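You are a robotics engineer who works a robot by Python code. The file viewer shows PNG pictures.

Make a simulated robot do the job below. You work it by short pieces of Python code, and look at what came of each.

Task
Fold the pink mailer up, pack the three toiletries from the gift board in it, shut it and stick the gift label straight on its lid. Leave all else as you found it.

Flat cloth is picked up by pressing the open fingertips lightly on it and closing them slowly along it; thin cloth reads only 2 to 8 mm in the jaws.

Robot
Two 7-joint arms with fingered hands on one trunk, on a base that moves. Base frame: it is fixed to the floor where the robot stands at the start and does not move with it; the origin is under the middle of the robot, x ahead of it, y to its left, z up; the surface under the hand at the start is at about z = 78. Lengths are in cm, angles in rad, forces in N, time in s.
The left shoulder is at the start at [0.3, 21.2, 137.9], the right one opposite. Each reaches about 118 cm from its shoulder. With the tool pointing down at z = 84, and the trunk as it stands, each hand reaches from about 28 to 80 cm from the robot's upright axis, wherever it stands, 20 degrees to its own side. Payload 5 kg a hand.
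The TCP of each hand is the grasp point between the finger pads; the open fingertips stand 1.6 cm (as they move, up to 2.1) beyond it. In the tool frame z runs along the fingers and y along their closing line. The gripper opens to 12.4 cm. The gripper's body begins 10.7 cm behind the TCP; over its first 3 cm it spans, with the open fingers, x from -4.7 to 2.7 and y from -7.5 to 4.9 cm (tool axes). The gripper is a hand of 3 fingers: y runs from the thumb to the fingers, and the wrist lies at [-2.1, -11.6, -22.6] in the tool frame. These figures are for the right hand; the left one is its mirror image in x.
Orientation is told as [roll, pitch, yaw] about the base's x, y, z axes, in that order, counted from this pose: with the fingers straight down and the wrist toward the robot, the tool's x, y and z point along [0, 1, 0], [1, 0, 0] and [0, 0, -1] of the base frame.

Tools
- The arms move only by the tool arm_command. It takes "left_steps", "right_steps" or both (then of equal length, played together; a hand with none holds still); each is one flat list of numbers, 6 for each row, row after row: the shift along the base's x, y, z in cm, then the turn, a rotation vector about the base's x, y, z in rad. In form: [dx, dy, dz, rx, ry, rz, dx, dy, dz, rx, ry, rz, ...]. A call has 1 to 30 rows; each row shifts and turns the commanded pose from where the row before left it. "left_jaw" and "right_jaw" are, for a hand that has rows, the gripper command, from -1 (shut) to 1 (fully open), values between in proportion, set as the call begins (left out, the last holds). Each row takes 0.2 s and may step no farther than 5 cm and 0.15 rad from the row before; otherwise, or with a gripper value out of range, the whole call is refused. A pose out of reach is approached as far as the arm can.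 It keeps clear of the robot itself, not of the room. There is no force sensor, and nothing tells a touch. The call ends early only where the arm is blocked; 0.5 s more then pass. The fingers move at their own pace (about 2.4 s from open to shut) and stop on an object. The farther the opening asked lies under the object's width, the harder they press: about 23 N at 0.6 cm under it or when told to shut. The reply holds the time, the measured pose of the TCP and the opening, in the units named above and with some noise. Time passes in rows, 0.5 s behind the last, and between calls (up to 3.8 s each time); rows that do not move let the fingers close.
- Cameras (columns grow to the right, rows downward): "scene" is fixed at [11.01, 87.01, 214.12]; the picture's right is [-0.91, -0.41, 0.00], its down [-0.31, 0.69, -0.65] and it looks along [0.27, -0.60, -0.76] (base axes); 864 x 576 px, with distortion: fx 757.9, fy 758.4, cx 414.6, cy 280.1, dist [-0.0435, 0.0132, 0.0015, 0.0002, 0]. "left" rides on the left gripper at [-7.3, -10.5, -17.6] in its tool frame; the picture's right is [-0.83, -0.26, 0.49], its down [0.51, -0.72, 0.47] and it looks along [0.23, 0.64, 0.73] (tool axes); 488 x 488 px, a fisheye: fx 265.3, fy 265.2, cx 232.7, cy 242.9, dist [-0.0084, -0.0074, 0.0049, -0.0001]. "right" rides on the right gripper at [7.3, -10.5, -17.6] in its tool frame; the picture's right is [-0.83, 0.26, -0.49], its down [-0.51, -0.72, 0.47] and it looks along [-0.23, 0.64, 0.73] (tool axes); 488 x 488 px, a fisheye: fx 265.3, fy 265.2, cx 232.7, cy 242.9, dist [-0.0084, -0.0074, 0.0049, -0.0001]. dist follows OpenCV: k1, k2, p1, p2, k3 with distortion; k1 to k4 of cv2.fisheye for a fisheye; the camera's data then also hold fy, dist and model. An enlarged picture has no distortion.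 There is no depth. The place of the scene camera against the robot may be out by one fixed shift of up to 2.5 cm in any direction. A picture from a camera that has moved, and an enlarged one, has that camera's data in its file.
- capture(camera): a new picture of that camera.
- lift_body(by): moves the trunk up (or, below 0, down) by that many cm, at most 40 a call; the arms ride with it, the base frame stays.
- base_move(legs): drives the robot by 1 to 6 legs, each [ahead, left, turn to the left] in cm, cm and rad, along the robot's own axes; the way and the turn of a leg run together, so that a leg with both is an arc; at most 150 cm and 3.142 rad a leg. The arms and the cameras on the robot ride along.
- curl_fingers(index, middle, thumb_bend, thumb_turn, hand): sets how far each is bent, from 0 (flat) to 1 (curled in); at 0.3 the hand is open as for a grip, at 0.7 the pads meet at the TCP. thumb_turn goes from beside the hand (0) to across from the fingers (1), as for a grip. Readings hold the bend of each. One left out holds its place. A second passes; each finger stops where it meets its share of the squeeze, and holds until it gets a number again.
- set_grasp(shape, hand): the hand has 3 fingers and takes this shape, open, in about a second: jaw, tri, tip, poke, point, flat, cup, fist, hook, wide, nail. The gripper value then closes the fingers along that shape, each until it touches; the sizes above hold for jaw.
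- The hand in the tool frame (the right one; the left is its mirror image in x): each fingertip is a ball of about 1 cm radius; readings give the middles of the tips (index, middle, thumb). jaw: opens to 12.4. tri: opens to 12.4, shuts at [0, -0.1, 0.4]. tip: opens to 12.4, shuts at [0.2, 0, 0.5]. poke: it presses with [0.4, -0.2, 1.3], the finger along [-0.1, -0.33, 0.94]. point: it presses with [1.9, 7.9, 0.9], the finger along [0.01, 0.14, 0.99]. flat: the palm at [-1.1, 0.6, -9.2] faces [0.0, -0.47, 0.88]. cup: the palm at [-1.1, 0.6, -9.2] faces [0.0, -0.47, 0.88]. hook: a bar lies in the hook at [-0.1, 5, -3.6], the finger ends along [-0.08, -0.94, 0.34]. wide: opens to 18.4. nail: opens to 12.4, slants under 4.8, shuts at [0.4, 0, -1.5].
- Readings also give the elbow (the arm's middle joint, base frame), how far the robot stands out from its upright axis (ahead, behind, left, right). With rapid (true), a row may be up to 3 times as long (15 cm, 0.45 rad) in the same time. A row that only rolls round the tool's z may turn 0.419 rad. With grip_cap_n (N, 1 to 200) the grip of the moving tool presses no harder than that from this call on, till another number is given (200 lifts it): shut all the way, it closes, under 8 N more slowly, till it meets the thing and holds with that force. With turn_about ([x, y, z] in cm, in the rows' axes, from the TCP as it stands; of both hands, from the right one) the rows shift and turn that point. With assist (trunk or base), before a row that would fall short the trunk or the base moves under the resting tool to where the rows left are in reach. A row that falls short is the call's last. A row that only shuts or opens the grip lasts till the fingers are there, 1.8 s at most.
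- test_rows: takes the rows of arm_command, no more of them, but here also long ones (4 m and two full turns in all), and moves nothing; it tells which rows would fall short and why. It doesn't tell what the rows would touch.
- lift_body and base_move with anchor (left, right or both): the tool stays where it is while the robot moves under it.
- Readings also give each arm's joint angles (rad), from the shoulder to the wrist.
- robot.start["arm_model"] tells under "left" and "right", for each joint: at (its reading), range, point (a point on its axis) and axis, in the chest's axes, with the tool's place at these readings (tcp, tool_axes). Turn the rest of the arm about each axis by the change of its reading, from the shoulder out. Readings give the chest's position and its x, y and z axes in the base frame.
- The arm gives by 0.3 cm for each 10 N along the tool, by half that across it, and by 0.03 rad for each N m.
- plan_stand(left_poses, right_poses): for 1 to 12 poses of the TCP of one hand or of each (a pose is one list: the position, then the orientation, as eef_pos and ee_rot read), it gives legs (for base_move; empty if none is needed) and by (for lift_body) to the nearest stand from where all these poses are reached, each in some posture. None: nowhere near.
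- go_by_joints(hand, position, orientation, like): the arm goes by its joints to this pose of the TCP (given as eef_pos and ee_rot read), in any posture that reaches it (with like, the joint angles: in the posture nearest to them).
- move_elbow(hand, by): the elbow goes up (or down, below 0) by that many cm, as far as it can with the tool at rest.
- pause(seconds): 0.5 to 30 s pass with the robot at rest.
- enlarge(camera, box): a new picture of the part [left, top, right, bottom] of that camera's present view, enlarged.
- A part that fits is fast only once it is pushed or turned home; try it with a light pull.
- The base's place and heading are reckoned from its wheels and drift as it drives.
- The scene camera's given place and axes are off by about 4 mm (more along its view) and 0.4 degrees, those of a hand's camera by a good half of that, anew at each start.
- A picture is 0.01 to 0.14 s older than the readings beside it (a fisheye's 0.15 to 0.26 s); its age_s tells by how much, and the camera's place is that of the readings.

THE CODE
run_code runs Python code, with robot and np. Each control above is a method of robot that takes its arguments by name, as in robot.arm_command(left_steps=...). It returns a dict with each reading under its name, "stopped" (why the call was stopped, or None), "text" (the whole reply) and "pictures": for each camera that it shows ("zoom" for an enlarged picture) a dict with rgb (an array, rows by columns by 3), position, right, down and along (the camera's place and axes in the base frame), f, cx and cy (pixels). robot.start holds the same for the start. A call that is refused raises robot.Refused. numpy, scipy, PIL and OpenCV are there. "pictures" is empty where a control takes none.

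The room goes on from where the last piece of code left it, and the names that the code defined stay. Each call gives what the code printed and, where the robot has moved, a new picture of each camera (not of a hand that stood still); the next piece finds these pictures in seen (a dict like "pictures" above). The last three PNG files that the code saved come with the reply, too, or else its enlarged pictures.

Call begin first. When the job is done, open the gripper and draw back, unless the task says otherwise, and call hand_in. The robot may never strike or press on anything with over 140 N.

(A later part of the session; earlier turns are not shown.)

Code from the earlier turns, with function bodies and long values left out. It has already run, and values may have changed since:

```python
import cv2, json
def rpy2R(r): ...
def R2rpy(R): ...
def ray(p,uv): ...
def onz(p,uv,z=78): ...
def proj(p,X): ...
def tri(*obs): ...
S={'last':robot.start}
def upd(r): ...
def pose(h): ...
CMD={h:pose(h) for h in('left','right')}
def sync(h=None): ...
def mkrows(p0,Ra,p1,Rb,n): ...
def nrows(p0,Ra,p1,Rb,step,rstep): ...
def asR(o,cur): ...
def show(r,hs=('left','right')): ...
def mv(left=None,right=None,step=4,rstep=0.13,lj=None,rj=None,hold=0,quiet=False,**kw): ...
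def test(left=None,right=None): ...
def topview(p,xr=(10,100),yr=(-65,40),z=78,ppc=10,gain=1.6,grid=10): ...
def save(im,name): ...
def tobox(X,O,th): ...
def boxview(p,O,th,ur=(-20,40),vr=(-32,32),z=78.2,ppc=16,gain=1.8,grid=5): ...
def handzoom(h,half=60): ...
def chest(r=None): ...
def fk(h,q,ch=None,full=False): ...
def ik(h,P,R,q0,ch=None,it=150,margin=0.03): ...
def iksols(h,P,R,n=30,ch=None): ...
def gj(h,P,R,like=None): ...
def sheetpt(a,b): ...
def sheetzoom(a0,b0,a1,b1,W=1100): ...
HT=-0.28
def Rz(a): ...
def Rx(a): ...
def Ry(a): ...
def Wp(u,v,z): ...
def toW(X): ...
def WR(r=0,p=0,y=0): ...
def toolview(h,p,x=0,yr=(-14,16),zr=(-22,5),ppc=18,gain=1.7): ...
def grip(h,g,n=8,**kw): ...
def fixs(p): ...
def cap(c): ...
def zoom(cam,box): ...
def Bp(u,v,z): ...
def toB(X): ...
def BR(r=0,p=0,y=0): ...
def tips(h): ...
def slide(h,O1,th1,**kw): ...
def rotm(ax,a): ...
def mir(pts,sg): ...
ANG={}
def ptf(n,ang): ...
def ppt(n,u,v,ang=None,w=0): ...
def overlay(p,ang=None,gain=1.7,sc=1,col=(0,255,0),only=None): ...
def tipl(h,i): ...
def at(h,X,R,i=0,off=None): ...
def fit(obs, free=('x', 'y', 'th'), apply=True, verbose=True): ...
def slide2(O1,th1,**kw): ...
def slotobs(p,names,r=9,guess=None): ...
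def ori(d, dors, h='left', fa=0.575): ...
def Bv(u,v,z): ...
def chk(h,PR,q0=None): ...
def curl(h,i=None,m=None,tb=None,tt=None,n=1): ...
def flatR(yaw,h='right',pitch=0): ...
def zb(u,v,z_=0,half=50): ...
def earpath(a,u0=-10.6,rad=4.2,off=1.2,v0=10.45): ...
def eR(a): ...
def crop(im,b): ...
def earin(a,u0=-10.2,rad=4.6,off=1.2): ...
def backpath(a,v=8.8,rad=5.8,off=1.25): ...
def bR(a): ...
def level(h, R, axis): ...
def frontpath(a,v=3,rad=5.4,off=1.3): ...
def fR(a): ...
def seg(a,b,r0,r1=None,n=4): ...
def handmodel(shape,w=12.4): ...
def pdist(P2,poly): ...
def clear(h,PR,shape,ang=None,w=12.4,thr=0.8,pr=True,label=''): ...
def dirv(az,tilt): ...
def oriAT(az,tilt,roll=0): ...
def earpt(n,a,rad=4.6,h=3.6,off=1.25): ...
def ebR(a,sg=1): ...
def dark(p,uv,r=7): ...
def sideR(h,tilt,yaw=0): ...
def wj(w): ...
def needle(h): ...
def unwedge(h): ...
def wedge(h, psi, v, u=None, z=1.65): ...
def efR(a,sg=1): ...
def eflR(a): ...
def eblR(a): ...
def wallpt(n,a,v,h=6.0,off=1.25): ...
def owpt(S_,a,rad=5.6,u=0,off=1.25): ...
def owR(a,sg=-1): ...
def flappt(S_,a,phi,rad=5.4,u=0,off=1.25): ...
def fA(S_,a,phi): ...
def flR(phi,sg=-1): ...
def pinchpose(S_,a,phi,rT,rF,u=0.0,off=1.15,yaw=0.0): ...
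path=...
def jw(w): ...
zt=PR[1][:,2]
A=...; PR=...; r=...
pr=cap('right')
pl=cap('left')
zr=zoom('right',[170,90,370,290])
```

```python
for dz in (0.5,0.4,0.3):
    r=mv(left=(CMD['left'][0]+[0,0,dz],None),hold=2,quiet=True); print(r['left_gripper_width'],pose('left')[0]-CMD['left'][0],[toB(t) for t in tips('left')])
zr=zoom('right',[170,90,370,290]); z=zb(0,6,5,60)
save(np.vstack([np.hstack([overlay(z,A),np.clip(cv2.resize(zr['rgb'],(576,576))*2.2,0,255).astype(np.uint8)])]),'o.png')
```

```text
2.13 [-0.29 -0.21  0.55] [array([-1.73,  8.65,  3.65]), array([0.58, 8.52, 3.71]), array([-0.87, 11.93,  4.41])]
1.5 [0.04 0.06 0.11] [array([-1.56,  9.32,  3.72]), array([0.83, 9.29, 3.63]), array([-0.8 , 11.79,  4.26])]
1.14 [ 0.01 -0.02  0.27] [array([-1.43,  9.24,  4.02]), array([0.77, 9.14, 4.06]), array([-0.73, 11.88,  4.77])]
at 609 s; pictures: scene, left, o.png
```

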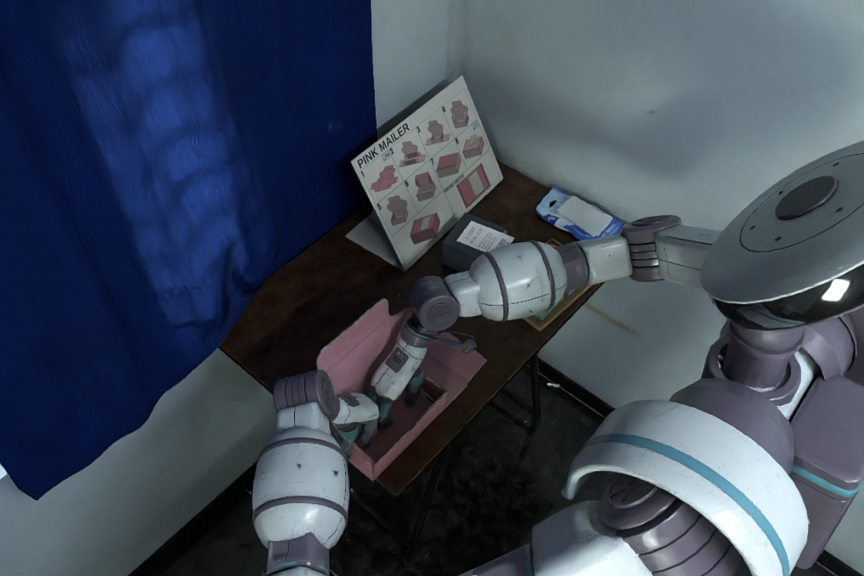

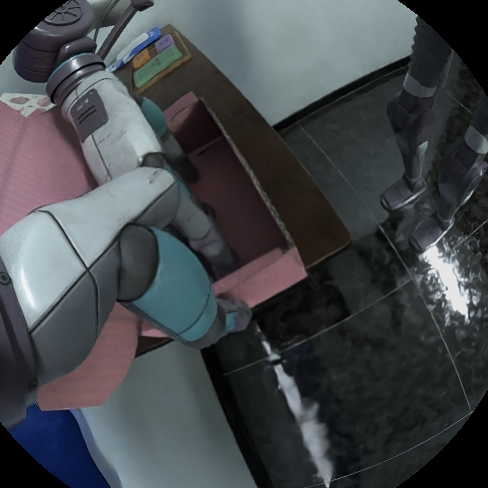

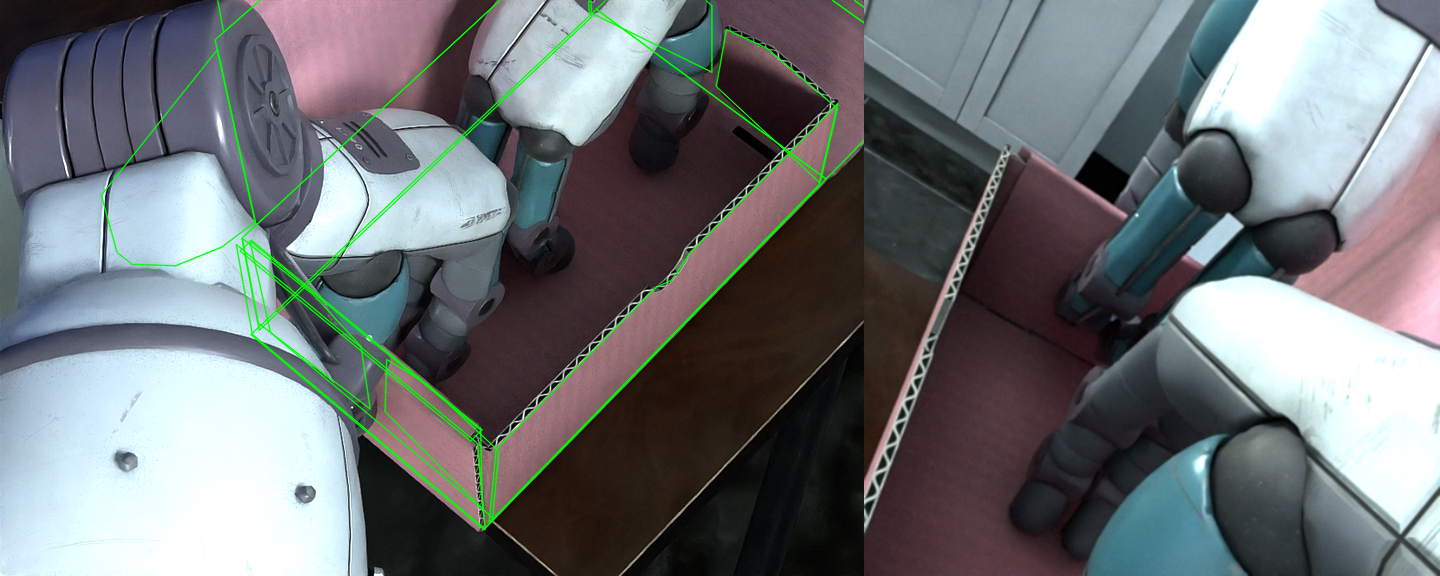

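```python
r=grip('left',jw(0.3),6); print(r['left_gripper_width'],[toB(t) for t in tips('left')])
r=mv(left=(CMD['left'][0]+[0,0,-0.25],None),hold=3,quiet=True); print(r['left_gripper_width'],pose('left')[0]-CMD['left'][0])
z1=zoom('right',[200,110,320,230])
for w in (1.6,2.6,4):
    r=grip('left',jw(w),4); print(w,r['left_gripper_width'])
z2=zoom('right',[200,110,320,230]); pl=cap('left')
def br(z,g=2.2,sz=576): return np.clip(cv2.resize(z['rgb'],(int(sz*z['rgb'].shape[1]/z['rgb'].shape[0]),sz))*g,0,255).astype(np.uint8)
save(np.hstack([br(z1),br(z2)]),'o.png')
```

```text
0.94 [array([-1.56,  9.27,  4.05]), array([0.86, 9.39, 4.09]), array([-0.74, 11.86,  4.75])]
0.79 [ 0.01 -0.08  0.22]
1.6 1.53
2.6 2.54
4 3.84
at 617 s; pictures: scene, left, o.png
```

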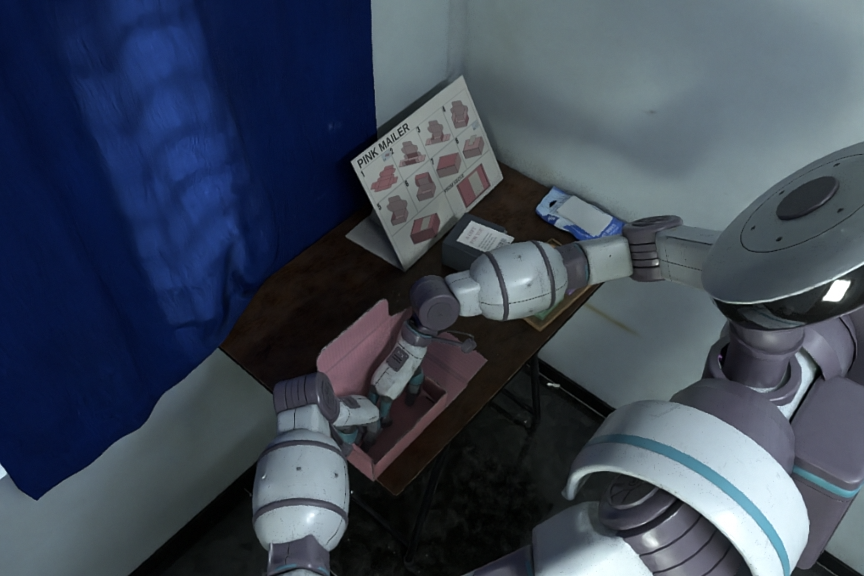

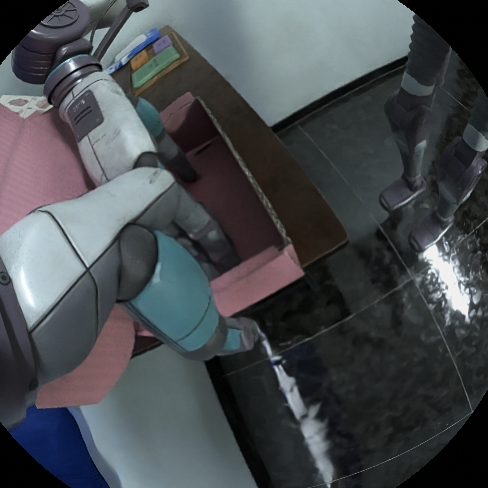

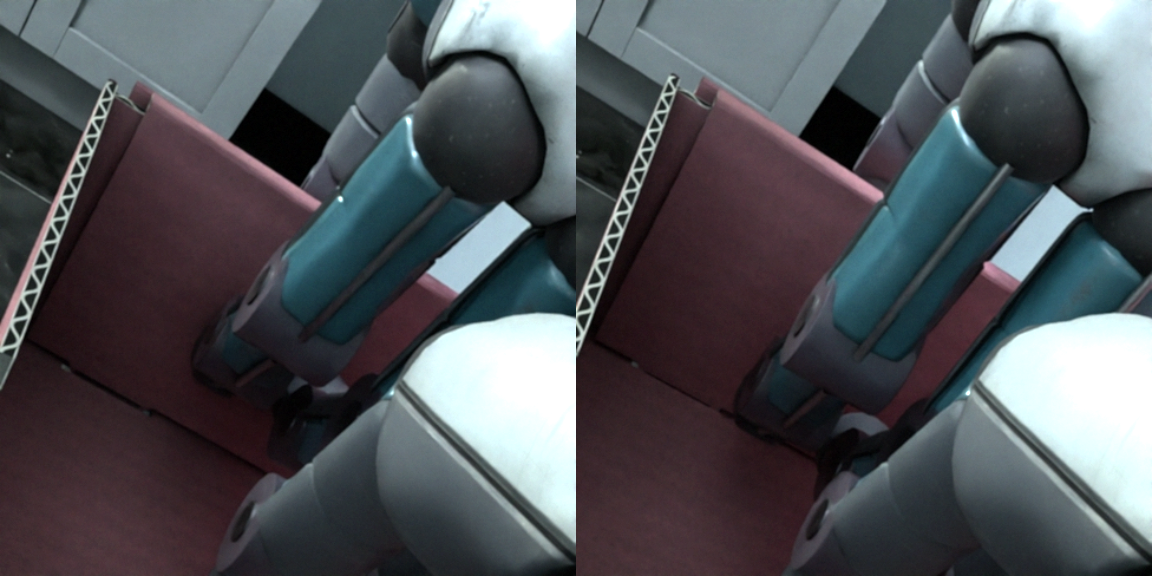

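```python
ANG.update(oL=90,rL=90,iL=90,eFL=90,eBL=90)
r=mv(left=[(CMD['left'][0]+[0,0,9],None),(Bp(-6,30,18),BR(0,0,-0.9))],step=2.5)
z1=zoom('right',[200,110,320,230]); z=zb(0,6,4,55)
save(np.hstack([br(z1),overlay(z)]),'o.png'); save(br(z,1.8),'o1.png')
```

```text
left [52.5  48.45 96.28] [0.009, -0.001, -1.193] w 3.78 err [-0.15  0.11  0.28] q [ 0.52  1.41 -0.72  2.05  1.54 -0.74 -0.46]
at 620 s; pictures: scene, left, o.png, o1.png
```

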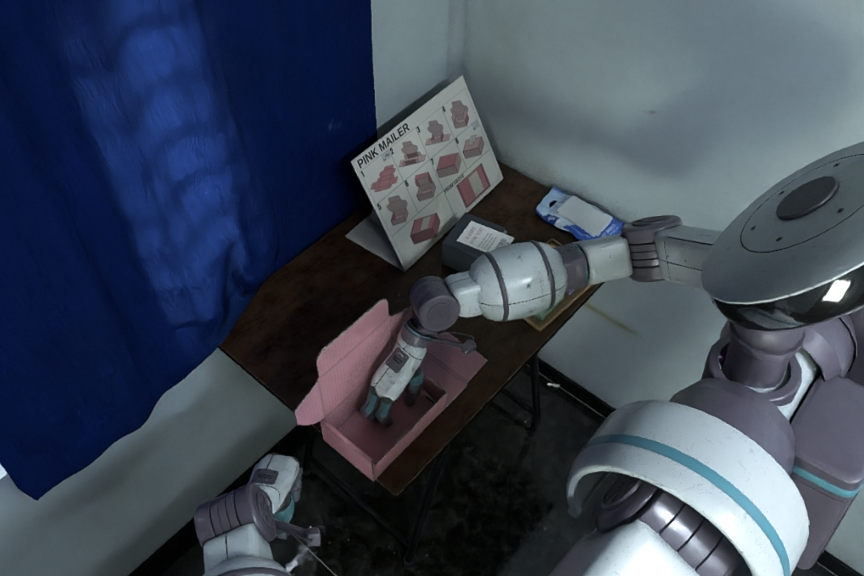

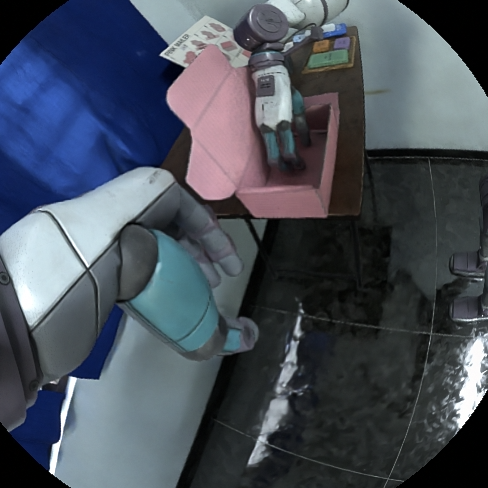

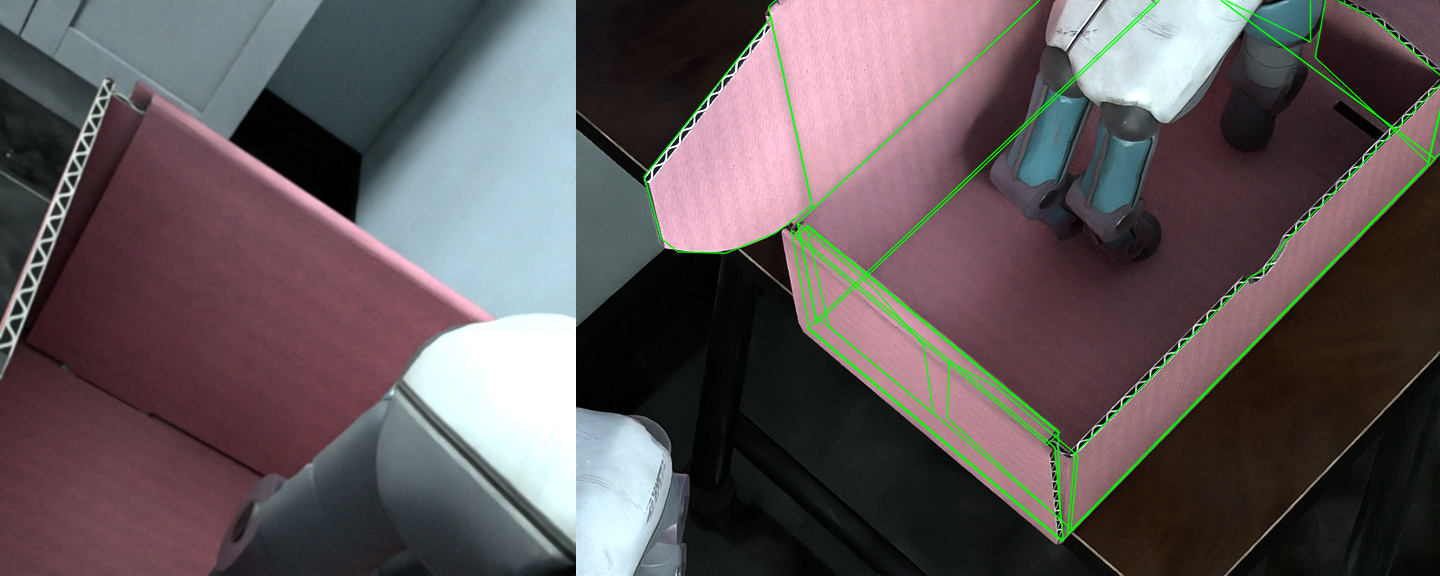

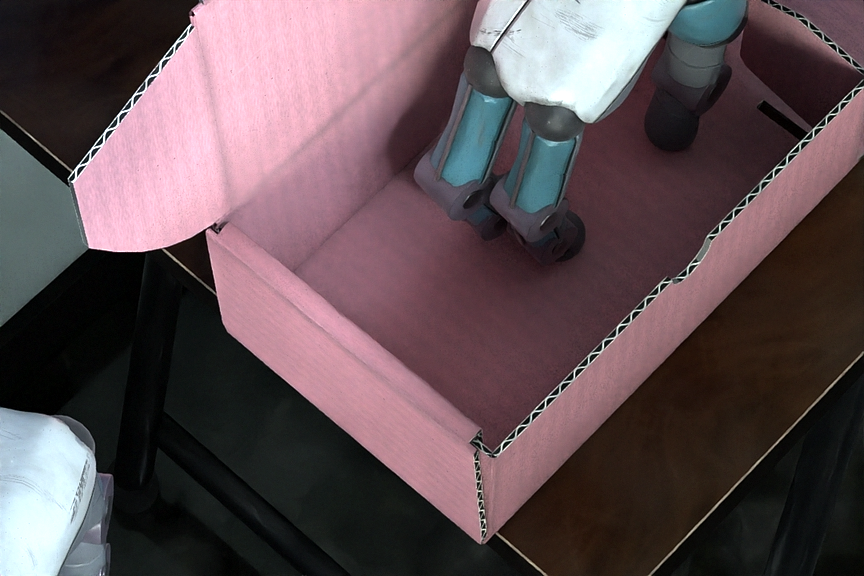

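```python
PRp=(Bp(-0.6,10.55,5.0),BR(0,0,-np.pi/2))
r=mv(left=[(PRp[0]+[0,0,8],PRp[1]),PRp],step=2.5)
r=grip('left',jw(0.5),6); print(r['left_gripper_width'])
r=mv(right=[(CMD['right'][0]+[0,0,10],None),(Bp(-8,-26,15),BR(0,0,0.7))],step=2.5)
r=slide('left',Wp(40,12,0),HT-0.32,step=0.8,rstep=0.04)
r=grip('left',jw(4.6),5)
r=mv(left=(CMD['left'][0]+[0,0,7],None),step=2.5)
z=zb(0,-4,3,90); pl=cap('left')
save(np.hstack([overlay(z),overlay(pl,sc=576/488,gain=1.3)]),'o.png')
```

```text
left [52.25 28.24 83.02] [0.004, -0.003, -1.867] w 3.78 err [0.09 0.08 0.02] q [ 0.72  0.83 -0.91  1.72  1.49 -1.13 -1.03]
0.8
  right [34.49 -4.57 92.88] [0.007, 0.002, 0.401] w 4.74 err [ 0.03  0.09 -0.12] q [ 0.61  1.15 -0.9   2.27  0.82 -0.92  0.38]
  left [49.74 26.54 83.26] [0.01, -0.004, -2.17] w 0.78 err [0.12 0.12 0.26] q [ 0.78  0.78 -0.97  1.7   1.56 -1.27 -1.26]
  left [49.57 26.42 89.99] [0.009, -0.002, -2.17] w 4.61 err [-0.05 -0.   -0.01] q [ 0.84  0.81 -0.94  1.79  1.6  -1.34 -1.16]
at 634 s; pictures: scene, right, left, o.png
```

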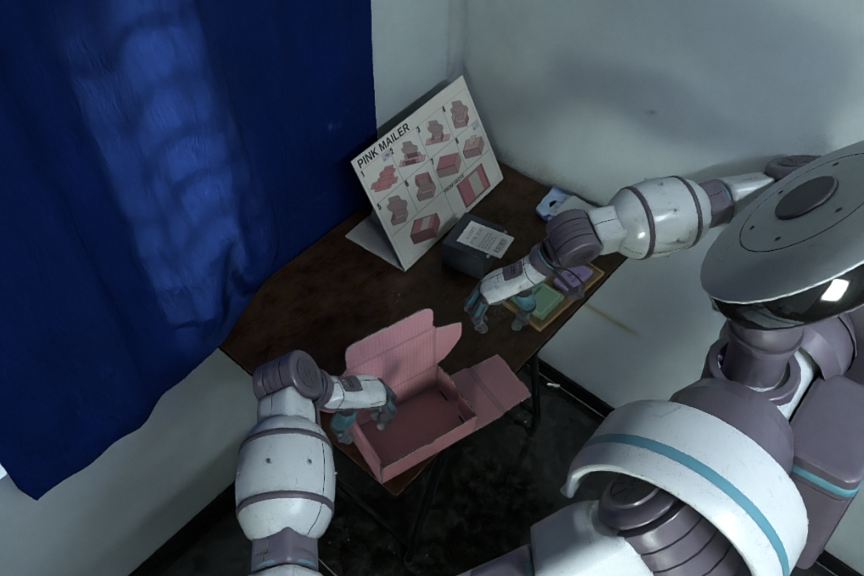

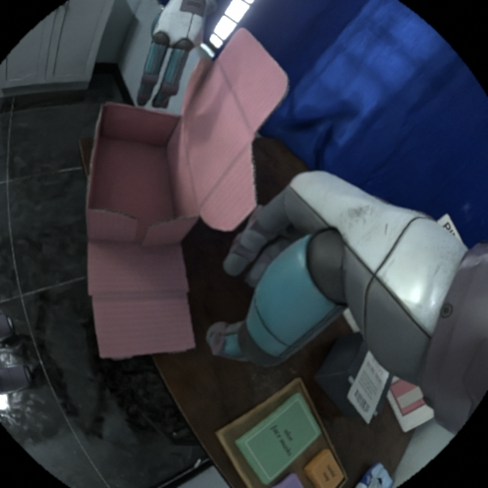

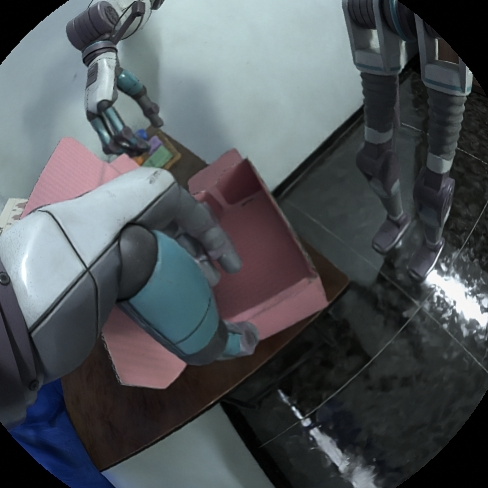

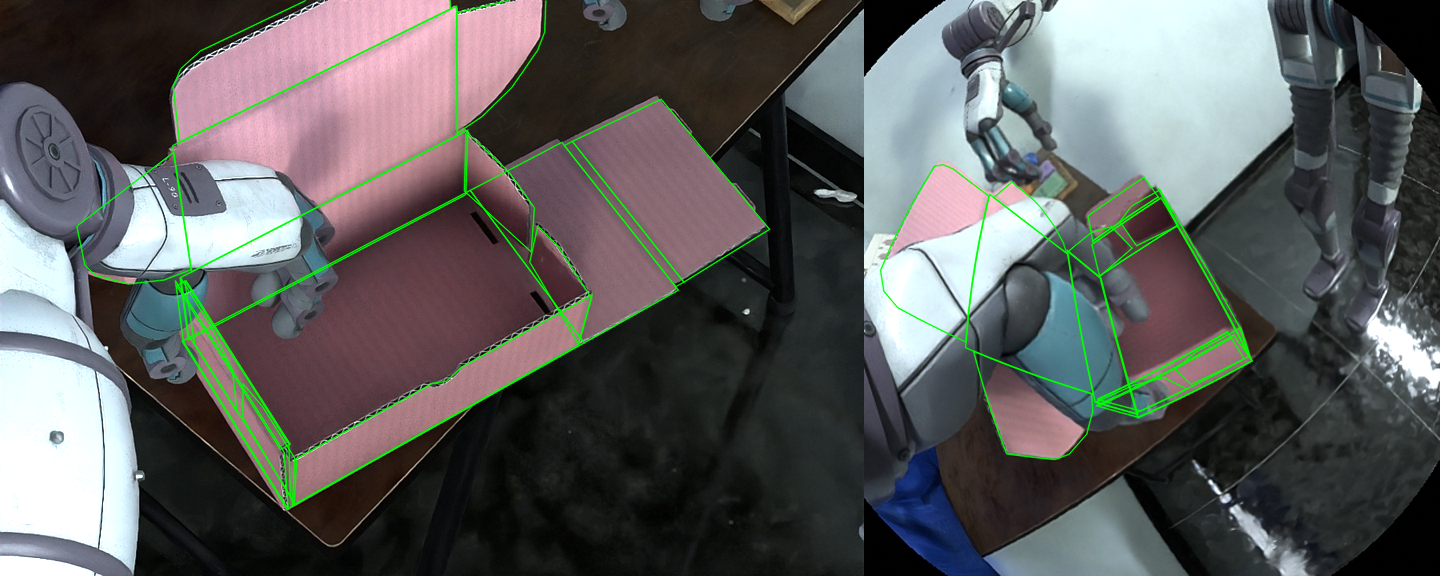

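```python
print(toW(S['last']['right_elbow']))
r=upd(robot.move_elbow(hand='right',by=-22)); print(toW(r['right_elbow']))
PRl=(Bp(-0.5,2.9,1.6),BR(0,0,-1.42)); clear('left',PRl,'jaw',w=4.6,thr=1.2)
r=mv(left=[(PRl[0]+[0,0,10.5],PRl[1]),(PRl[0]+[0,0,1],PRl[1])],step=2.5)
r=mv(left=PRl,step=0.5)
IR=needle('right')
ANG.update(eBR=80)
def owRr(a): return oriAT(np.interp(a,[0,30,90],[35,45,65]),np.interp(a,[0,30,60,90],[-8,0,12,30]))
pp=[(-8,-4.6),(0,-4.6),(15,-4.6),(30,-4),(45,-2),(60,0),(90,0)]
for a,u in pp: PR=at('right',owpt('R',a,5.8,u),owRr(a),off=IR); clear('right',PR,'needle',{'oR':max(a,0)},label=a); chk('right',PR); print(toW(owpt('R',a,5.8,u)))
```

```text
[  2.61 -55.37 118.56]
[ -6.8  -39.35  97.53]
 [('index', 'base', -0.35), ('index', 'table', -0.11), ('middle', 'base', -0.35), ('middle', 'table', -0.11), ('thumb', 'base', -0.17), ('thumb', 'table', 0.07)]
  left [45.48 20.09 80.66] [0.007, -0.001, -2.022] w 4.61 err [0.1  0.04 0.06] q [ 0.74  0.71 -1.01  1.76  1.4  -1.14 -1.01]
  left [45.39 20.06 79.9 ] [0.007, -0.003, -2.022] w 4.67 err [0.01 0.01 0.3 ] q [ 0.73  0.7  -1.02  1.75  1.4  -1.14 -1.02]
 needle right [0.01, 0.93, 1.0, 1.0] [[1.62, 11.81, -3.01], [-1.24, -0.5, -5.56], [0.95, -0.43, -4.96]]
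-8 [('index', 'oR', 0.69), ('index', 'table', 0.69)]
right e 0.0 q [-0.47  0.34 -0.29  1.79  0.46  0.26 -0.32] mg 0.68 elbow [-56.64 -61.22  20.32] wrist [-27.41 -36.98  -2.49]
[30.47 -2.14 76.07]
0 [('index', 'oR', -0.11), ('index', 'rR', 0.12), ('index', 'iR', 0.27), ('index', 'table', 0.76)]
right e 0.0 q [-0.48  0.35 -0.28  1.82  0.46  0.25 -0.32] mg 0.67 elbow [-56.99 -61.49  20.63] wrist [-27.41 -37.21  -1.7 ]
[30.4  -2.36 76.87]
15 [('index', 'oR', -0.13), ('index', 'rR', 0.34), ('index', 'iR', 0.44)]
right e 0.0 q [-0.49  0.45 -0.29  1.91  0.59  0.12 -0.39] mg 0.6 elbow [-54.81 -65.56  22.23] wrist [-25.5  -39.22   1.97]
[30.36 -2.48 78.41]
30 [('index', 'oR', -0.16), ('index', 'rR', 0.45), ('index', 'iR', 0.75)]
right e 0.001 q [-0.48  0.53 -0.28  1.99  0.7  -0.02 -0.45] mg 0.53 elbow [-52.34 -68.36  23.36] wrist [-22.75 -40.56   5.63]
[31.01 -2.4  79.94]
45 [('index', 'oR', -0.19), ('index', 'rR', 0.57)]
right e 0.0 q [-0.44  0.55 -0.21  2.06  0.79 -0.27 -0.51] mg 0.45 elbow [-50.31 -68.73  22.98] wrist [-18.22 -41.01  10.16]
[33.12 -2.4  81.34]
60 [('index', 'oR', -0.22), ('index', 'rR', 0.73)]
right e 0.0 q [-0.36  0.55 -0.16  2.1   0.82 -0.53 -0.52] mg 0.41 elbow [-47.53 -67.98  21.68] wrist [-13.46 -40.6   14.41]
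[35.33 -2.08 82.52]
90 [('index', 'eFR', 0.31), ('index', 'eBR', -0.86), ('index', 'oR', -0.29), ('index', 'rR', 0.71)]
right e 0.0 q [-0.14  0.57 -0.2   2.21  0.72 -1.09 -0.37] mg 0.31 elbow [-38.78 -66.16  19.52] wrist [ -6.89 -35.77  24.23]
[36.19  0.51 83.92]
at 658 s; pictures: scene, right, left
```

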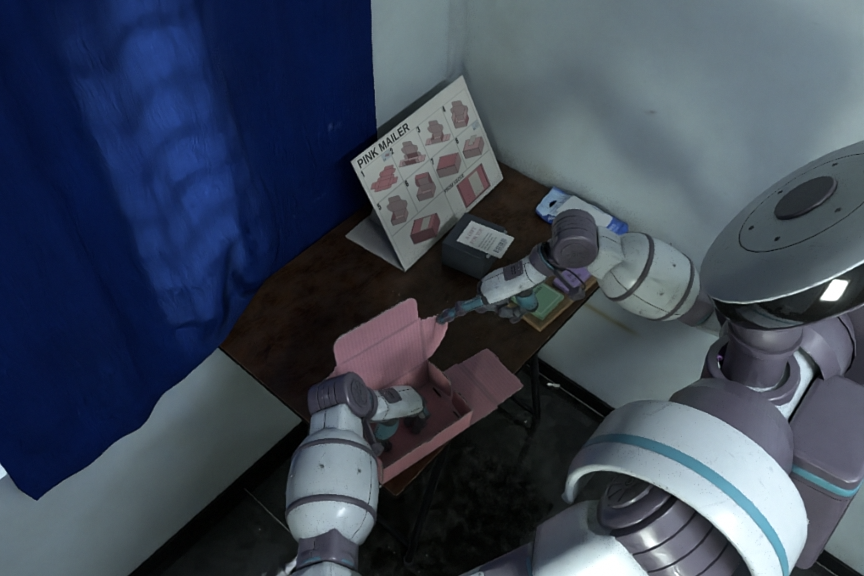

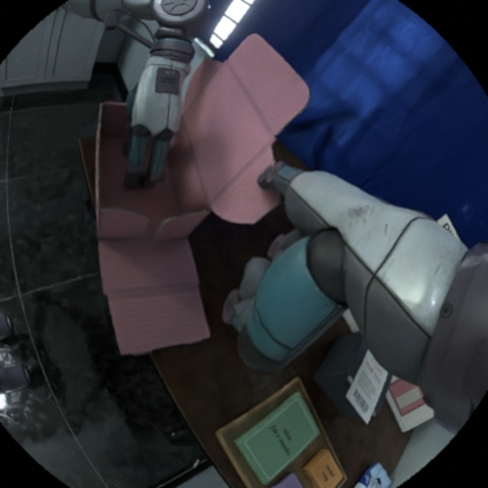

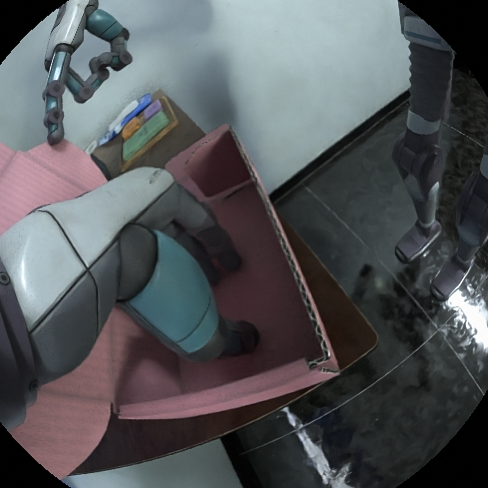

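```python
z=zb(0,-4,3,90); pr=cap('right')
print([toB(t) for t in tips('right')],[toB(t) for t in tips('left')],S['last']['left_fingertips'])
save(np.hstack([overlay(z),overlay(pr,sc=576/488,gain=1.8)]),'o.png')
```

```text
[array([  9.42, -12.7 ,  17.87]), array([  5.22, -24.62,  20.4 ]), array([  3.41, -23.38,  19.8 ])] [array([-0.66, -0.66,  1.3 ]), array([ 1.57, -0.12,  1.41]), array([-0.9 ,  6.27,  1.37])] [[-0.78, 3.51, 0.47], [1.51, 3.3, 0.38], [0.0, -3.38, 0.43]]
at 658 s; pictures: o.png
```

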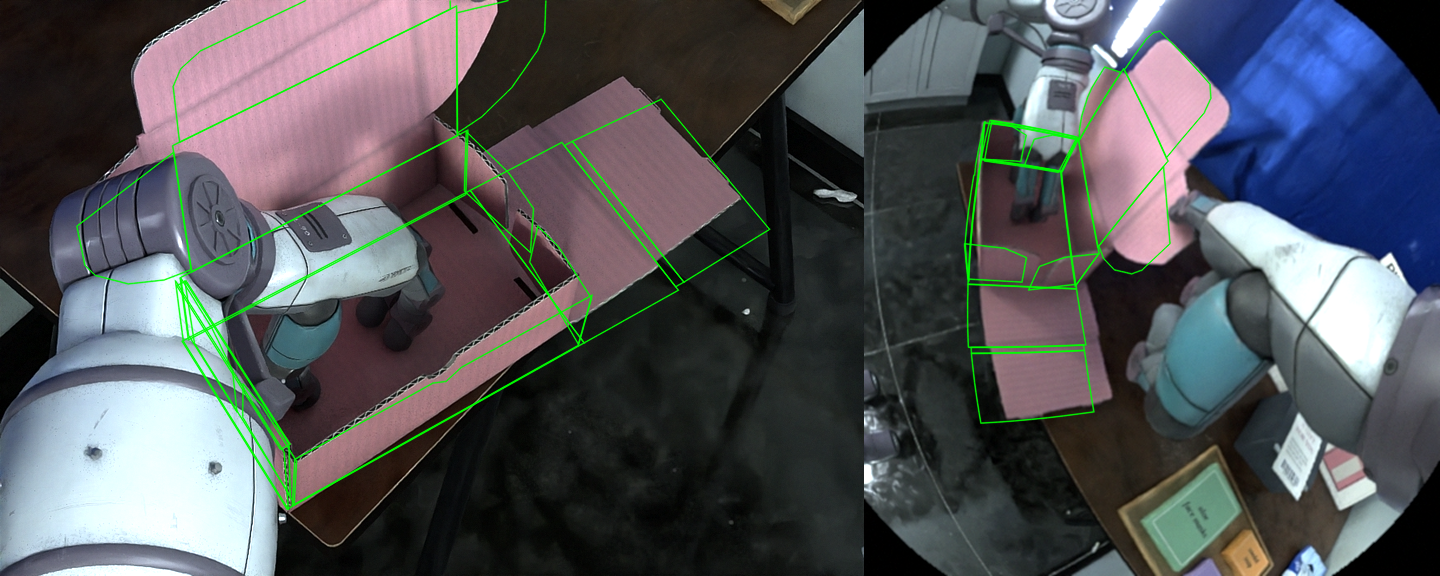

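```python
r=mv(right=(CMD['right'][0]+Bv(-6,-6,0),None),step=1.5)
r=mv(right=at('right',Bp(-8,-22,10),oriAT(35,15),off=IR))
z=zb(0,-4,3,90); pr=cap('right')
fit(slotobs(z,['RB'],18,{'RB':(464,218)})+[(z,'iR',6.1,-26,(623,76)),(z,'iR',-6.1,-26,(740,198)),(z,'oL',-6.7,18.2,(287,446))])
save(np.hstack([overlay(z),overlay(pr,sc=576/488,gain=1.8)]),'o.png')
```

```text
right [26.15 -6.11 92.91] [0.0, -0.004, 0.404] w 10.93 err [ 0.03  0.11 -0.09] q [-0.12  0.66  0.01  2.41  0.82 -1.35 -0.16]
  right [15.01  2.04 81.43] [0.0, -0.316, 0.015] w 10.93 err [ 0.17  0.03 -0.07] q [-0.76  0.24  0.02  2.41  0.37 -0.56 -0.25]
{'x': 45.163, 'y': 17.268, 'th': -0.52} res [0.16 0.05 0.1  0.29] W [41.   12.17 78.  ] -0.24
at 662 s; pictures: scene, right, o.png
```

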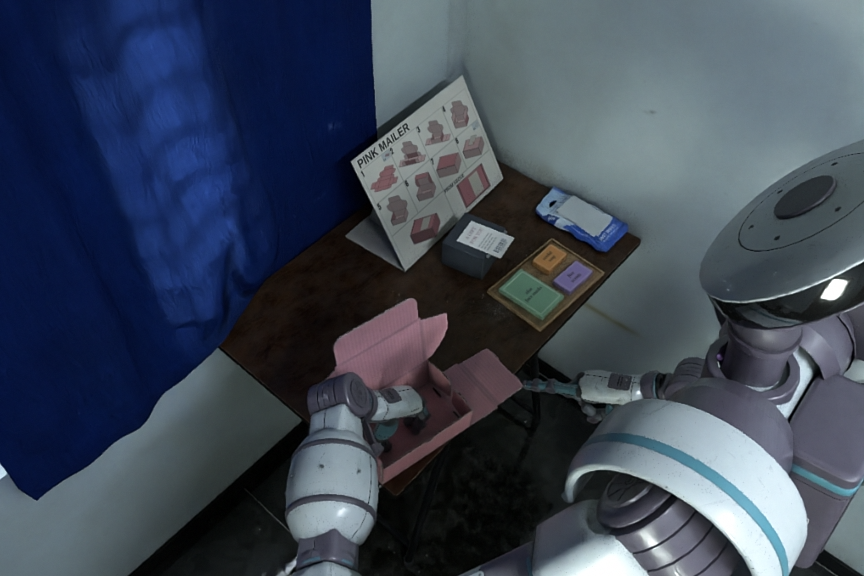

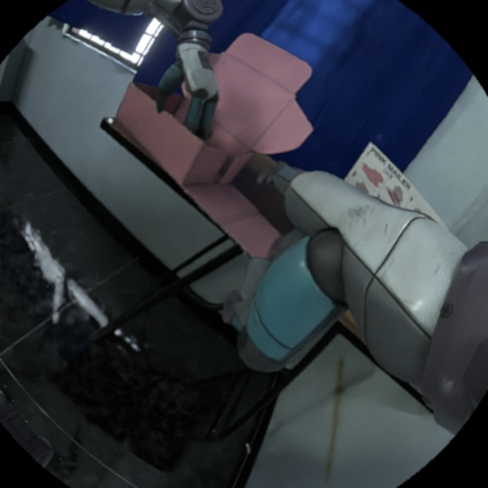

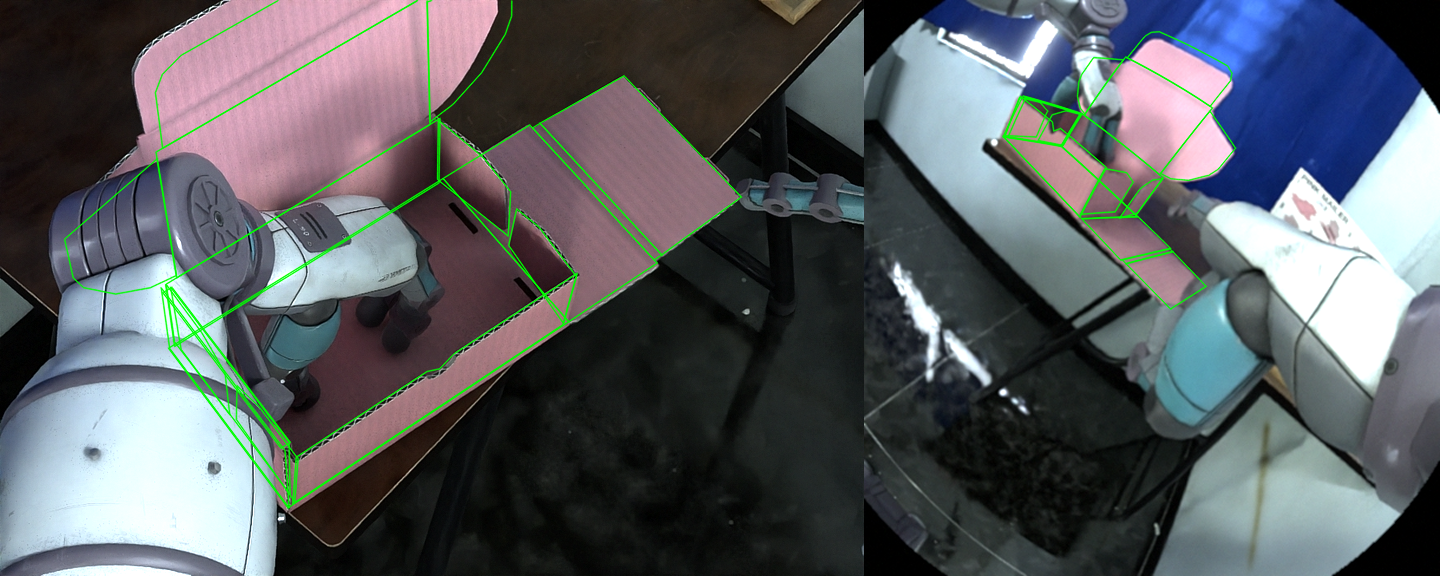

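```python
ANG.update(lid=-10,B=88.5)
def owRr(a): return oriAT(np.interp(a,[0,30,90],[35,45,65]),np.interp(a,[0,30,60,90],[-8,0,12,30]))
pp=[(-5,0,3.4,-5.4),(2,0,3.4,-5.4),(14,0,3.4,-5.2),(26,0,3.4,-3.5),(40,0,3.6,-1),(55,0,4.2,0),(70,2,5,0),(80,4,5.4,0)]
W_=[at('right',flappt('R',a,ph,rad,u),owRr(a),off=IR) for a,ph,rad,u in pp]
for (a,ph,rad,u),w in zip(pp,W_): clear('right',w,'needle',fA('R',max(a,0),ph),label=a)
pre=[at('right',Bp(-12,-26,4),owRr(0),off=IR),at('right',Bp(-11,-25.5,-2.2),owRr(0),off=IR),W_[0]]
for w in pre: clear('right',w,'needle')
t=test(right=pre+W_[1:])
r=mv(right=pre,step=2.5)
r=mv(right=W_[1:],step=1.0)
z=zb(0,-6,5,80); pl=cap('left'); A=fA('R',80,4)
save(np.hstack([overlay(z,A),overlay(pl,A,sc=576/488,gain=1.4)]),'o.png')
```

```text
-5 [('index', 'table', 0.67)]
2 [('index', 'iR', -0.11), ('index', 'table', 0.72)]
14 [('index', 'iR', -0.13)]
26 [('index', 'iR', -0.15)]
40 [('index', 'iR', -0.18)]
55 [('index', 'iR', -0.21)]
70 [('index', 'iR', -0.25)]
80 [('index', 'iR', -0.27)]
 []
 []
 [('index', 'table', 0.67)]
every row is in reach
right fingertips at the last pose, as now bent (base frame): [[38.3, 5.2, 91.2], [29.2, -3.9, 91.8], [28.2, -1.9, 91.2]]
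  right [22.77 -1.14 65.82] [0.001, -0.713, 0.087] w 10.93 err [ 0.05  0.32 -0.05] q [-0.44  0.55 -0.34  1.75  0.51  0.34 -0.21]
  right [29.72 -1.91 86.4 ] [0.0, -0.158, 0.555] w 10.85 err [ 0.19  0.28 -0.03] q [ 0.04  1.02 -0.47  2.26  0.82 -0.73 -0.04]
at 670 s; pictures: scene, right, o.png
```

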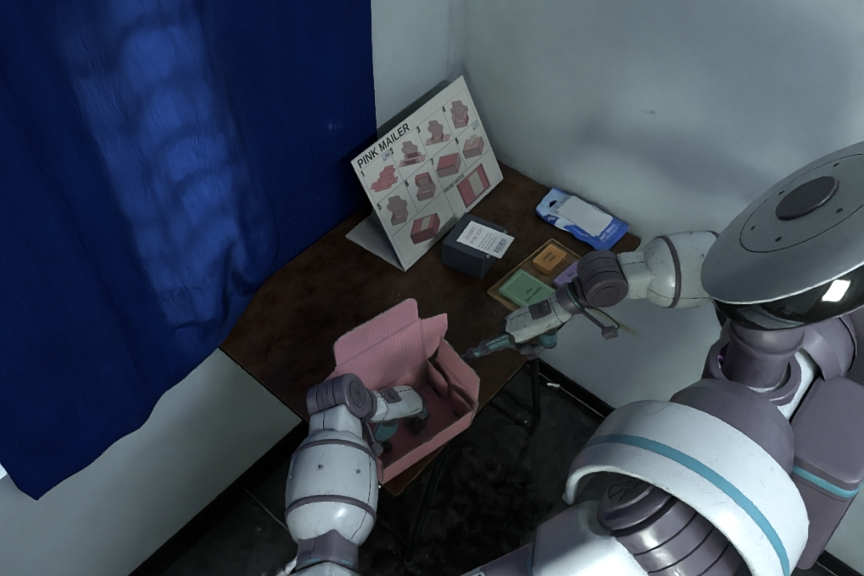

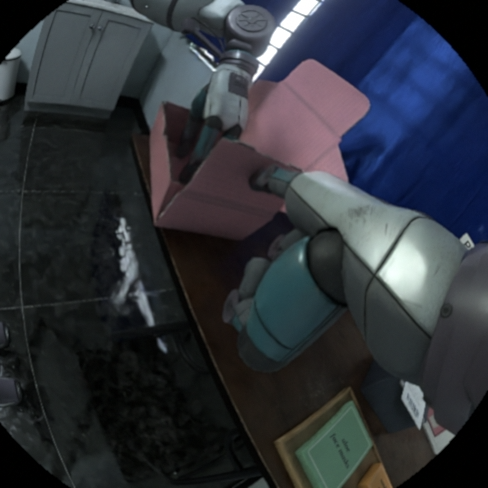

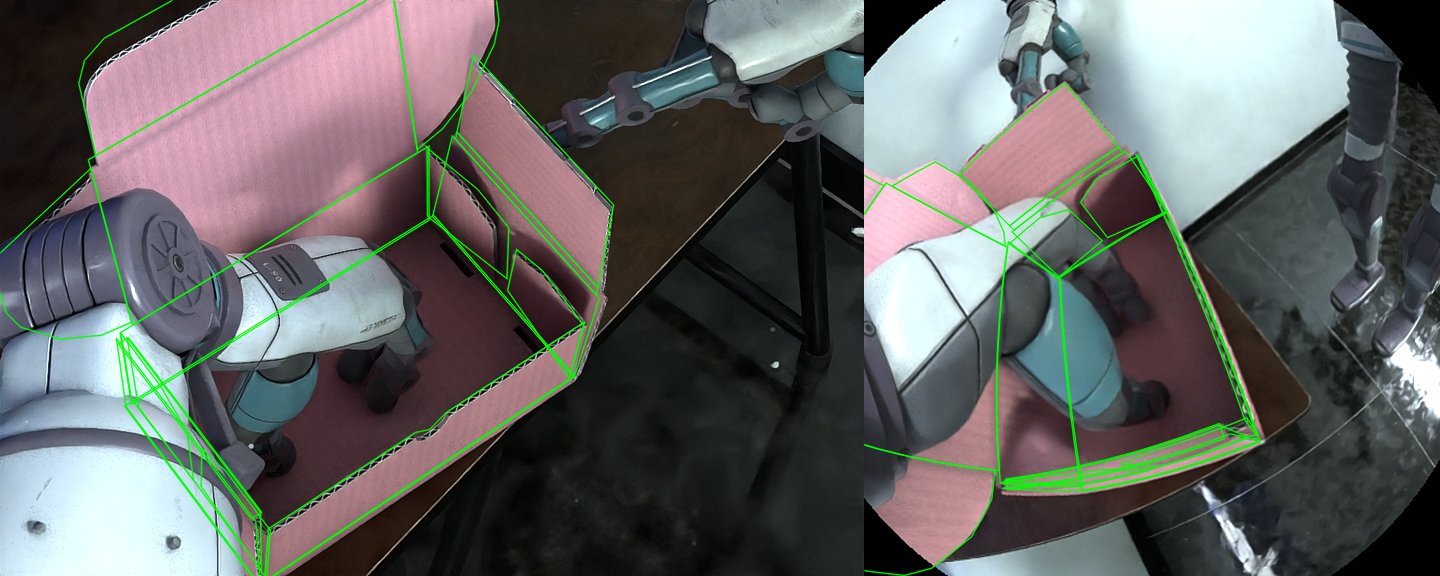

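```python
ANG.update(lid=-7,eBR=88,eFR=88)
for ph in (60,75,90,105,120): clear('left',pose('left'),'jaw',fA('R',90,ph),w=4.7,thr=1.0,label=ph)
print(toB(pose('left')[0]))
r=mv(left=(CMD['left'][0]+[0,0,0.8],None),quiet=True); grip('left',jw(3.6),4)
PRl=(Bp(-0.6,3.5,1.6),BR(0,0,-1.42)); clear('left',PRl,'jaw',fA('R',90,90),w=3.6,thr=1.3)
r=mv(left=[(PRl[0]+[0,0,0.9],PRl[1]),PRl],step=0.6)
r=mv(right=[at('right',flappt('R',a,ph),flR(ph,1),off=IR) for a,ph in((88,10),(90,25),(90,45),(90,60),(90,75),(90,90),(90,100))],step=0.9)
z1=zb(0,-6,5,80)
r=mv(right=[at('right',flappt('R',90,ph,5.2),flR(ph,1),off=IR) for ph in(110,122)],step=0.7)
z=zb(0,-6,5,80); print(toW(r['right_elbow']))
save(np.hstack([overlay(z1,fA('R',90,100))[:,100:],overlay(z,fA('R',90,122))[:,100:]]),'o.png')
```

```text
60 [('index', 'base', -0.05), ('index', 'table', 0.19), ('middle', 'base', -0.04), ('middle', 'table', 0.2), ('thumb', 'base', 0.09), ('thumb', 'table', 0.33)]
75 [('index', 'base', -0.05), ('index', 'table', 0.19), ('middle', 'base', -0.04), ('middle', 'table', 0.2), ('thumb', 'base', 0.09), ('thumb', 'table', 0.33)]
90 [('index', 'base', -0.05), ('index', 'iR', 0.7), ('index', 'table', 0.19), ('middle', 'base', -0.04), ('middle', 'iR', 0.62), ('middle', 'table', 0.2), ('thumb', 'base', 0.09), ('thumb', 'table', 0.33)]
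105 [('index', 'base', -0.05), ('index', 'iR', 0.92), ('index', 'table', 0.19), ('middle', 'base', -0.04), ('middle', 'iR', 0.08), ('middle', 'table', 0.2), ('thumb', 'base', 0.09), ('thumb', 'table', 0.33)]
120 [('index', 'base', -0.05), ('index', 'table', 0.19), ('middle', 'base', -0.04), ('middle', 'table', 0.2), ('thumb', 'base', 0.09), ('thumb', 'table', 0.33)]
[-1.2   2.44  1.88]
 [('index', 'base', -0.36), ('index', 'table', -0.12), ('middle', 'base', -0.36), ('middle', 'table', -0.12), ('thumb', 'base', -0.18), ('thumb', 'rL', 0.98), ('thumb', 'iL', 0.96), ('thumb', 'table', 0.06)]
  left [46.39 20.57 79.9 ] [0.007, 0.002, -1.942] w 3.68 err [ 0.01 -0.03  0.3 ] q [ 0.72  0.72 -1.    1.75  1.37 -1.1  -0.96]
  right [33.89  5.21 88.53] [0.005, 0.423, 0.62] w 11.19 err [-0.03  0.34  0.02] q [ 0.59  0.64 -0.81  2.13  0.78 -1.66  0.12]
  right [34.48  4.95 88.69] [0.008, 0.47, 0.591] w 11.48 err [0.44 0.2  0.8 ] q [ 0.61  0.62 -0.82  2.1   0.79 -1.71  0.14]
[ 11.07 -38.84 102.62]
at 678 s; pictures: scene, right, left, o.png
```

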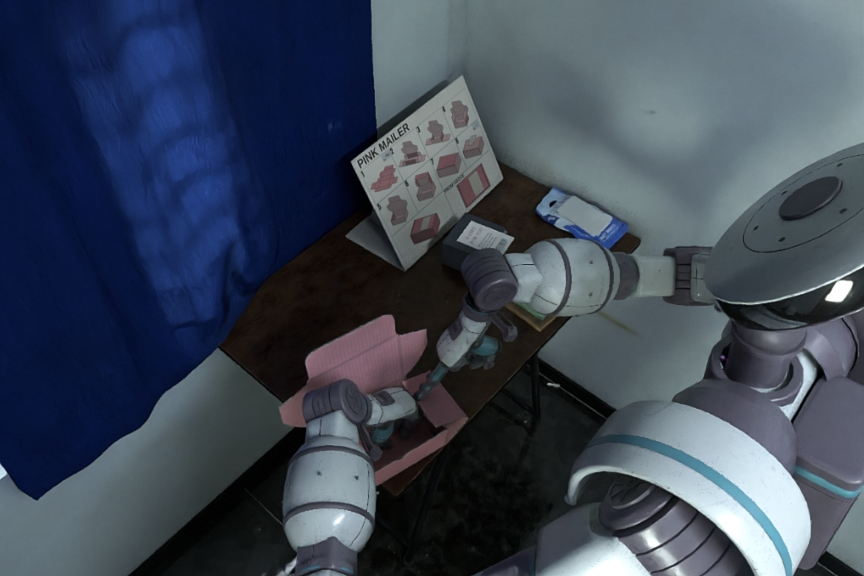

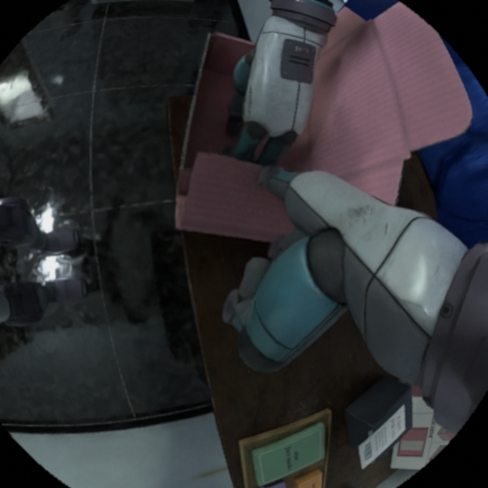

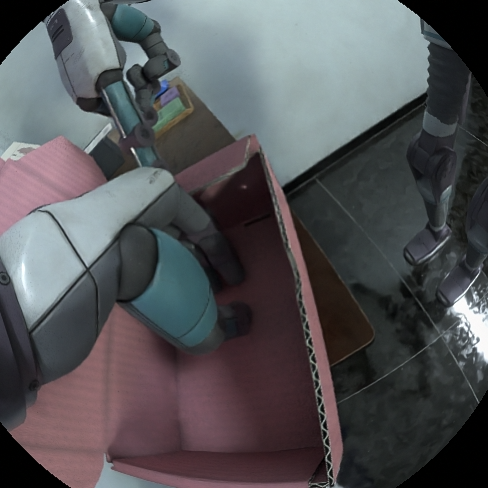

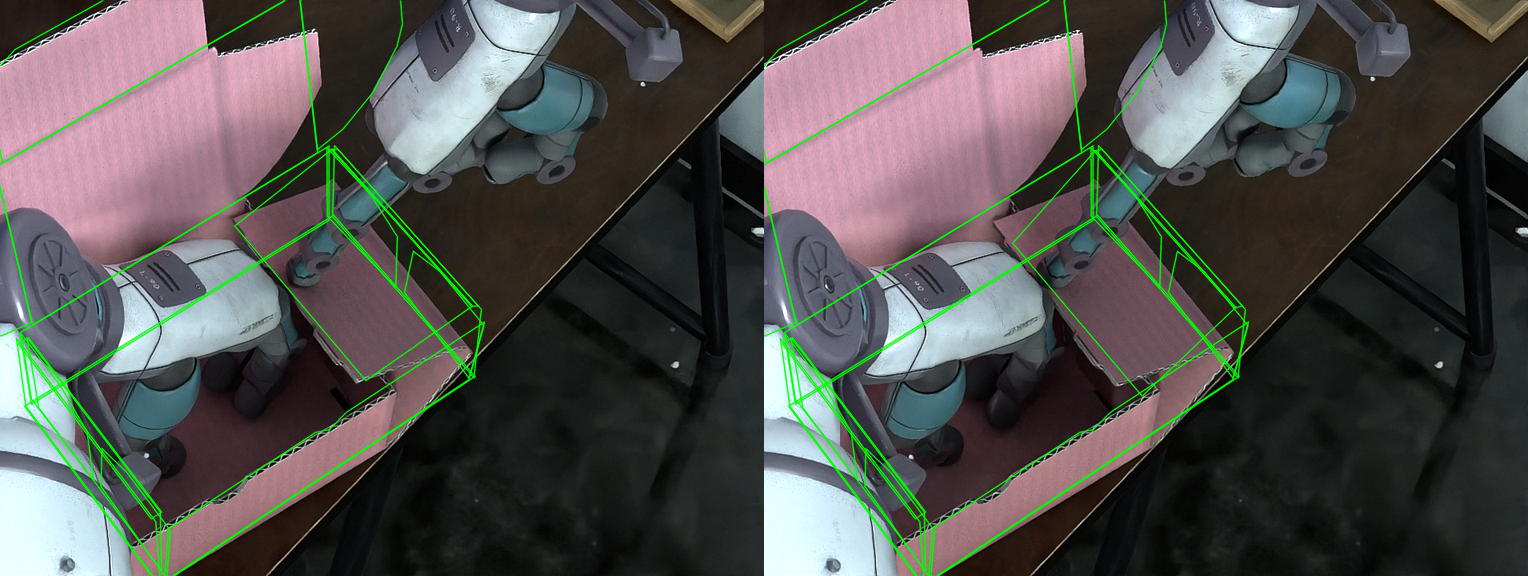

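```python
r=mv(right=(CMD['right'][0]+Bv(0,-0.5,3),None),step=0.8)
r=mv(right=(CMD['right'][0]+Bv(0,-2,6),None),step=1.5)
r=mv(right=(CMD['right'][0]+Bv(-3,-10,1),None),step=3)
z=zb(0,2,5,80); pl=cap('left'); pr=cap('right')
save(np.hstack([overlay(z,fA('R',65,60)),overlay(pl,fA('R',65,60),sc=576/488,gain=1.4)]),'o.png'); save(br(z,1.7),'o1.png')
```

```text
right [33.83  4.52 90.9 ] [0.0, 0.559, 0.608] w 11.02 err [0.04 0.2  0.01] q [ 0.71  0.63 -0.89  2.1   0.86 -1.79  0.19]
  right [32.84  2.8  96.68] [0.0, 0.565, 0.611] w 11.13 err [ 0.04  0.22 -0.21] q [ 0.85  0.72 -0.95  2.17  1.02 -1.8   0.27]
  right [25.41 -4.36 97.82] [0.0, 0.564, 0.61] w 10.9 err [ 0.19  0.24 -0.07] q [ 0.75  0.97 -0.86  2.33  1.1  -1.71  0.22]
at 684 s; pictures: scene, right, left, o.png, o1.png
```

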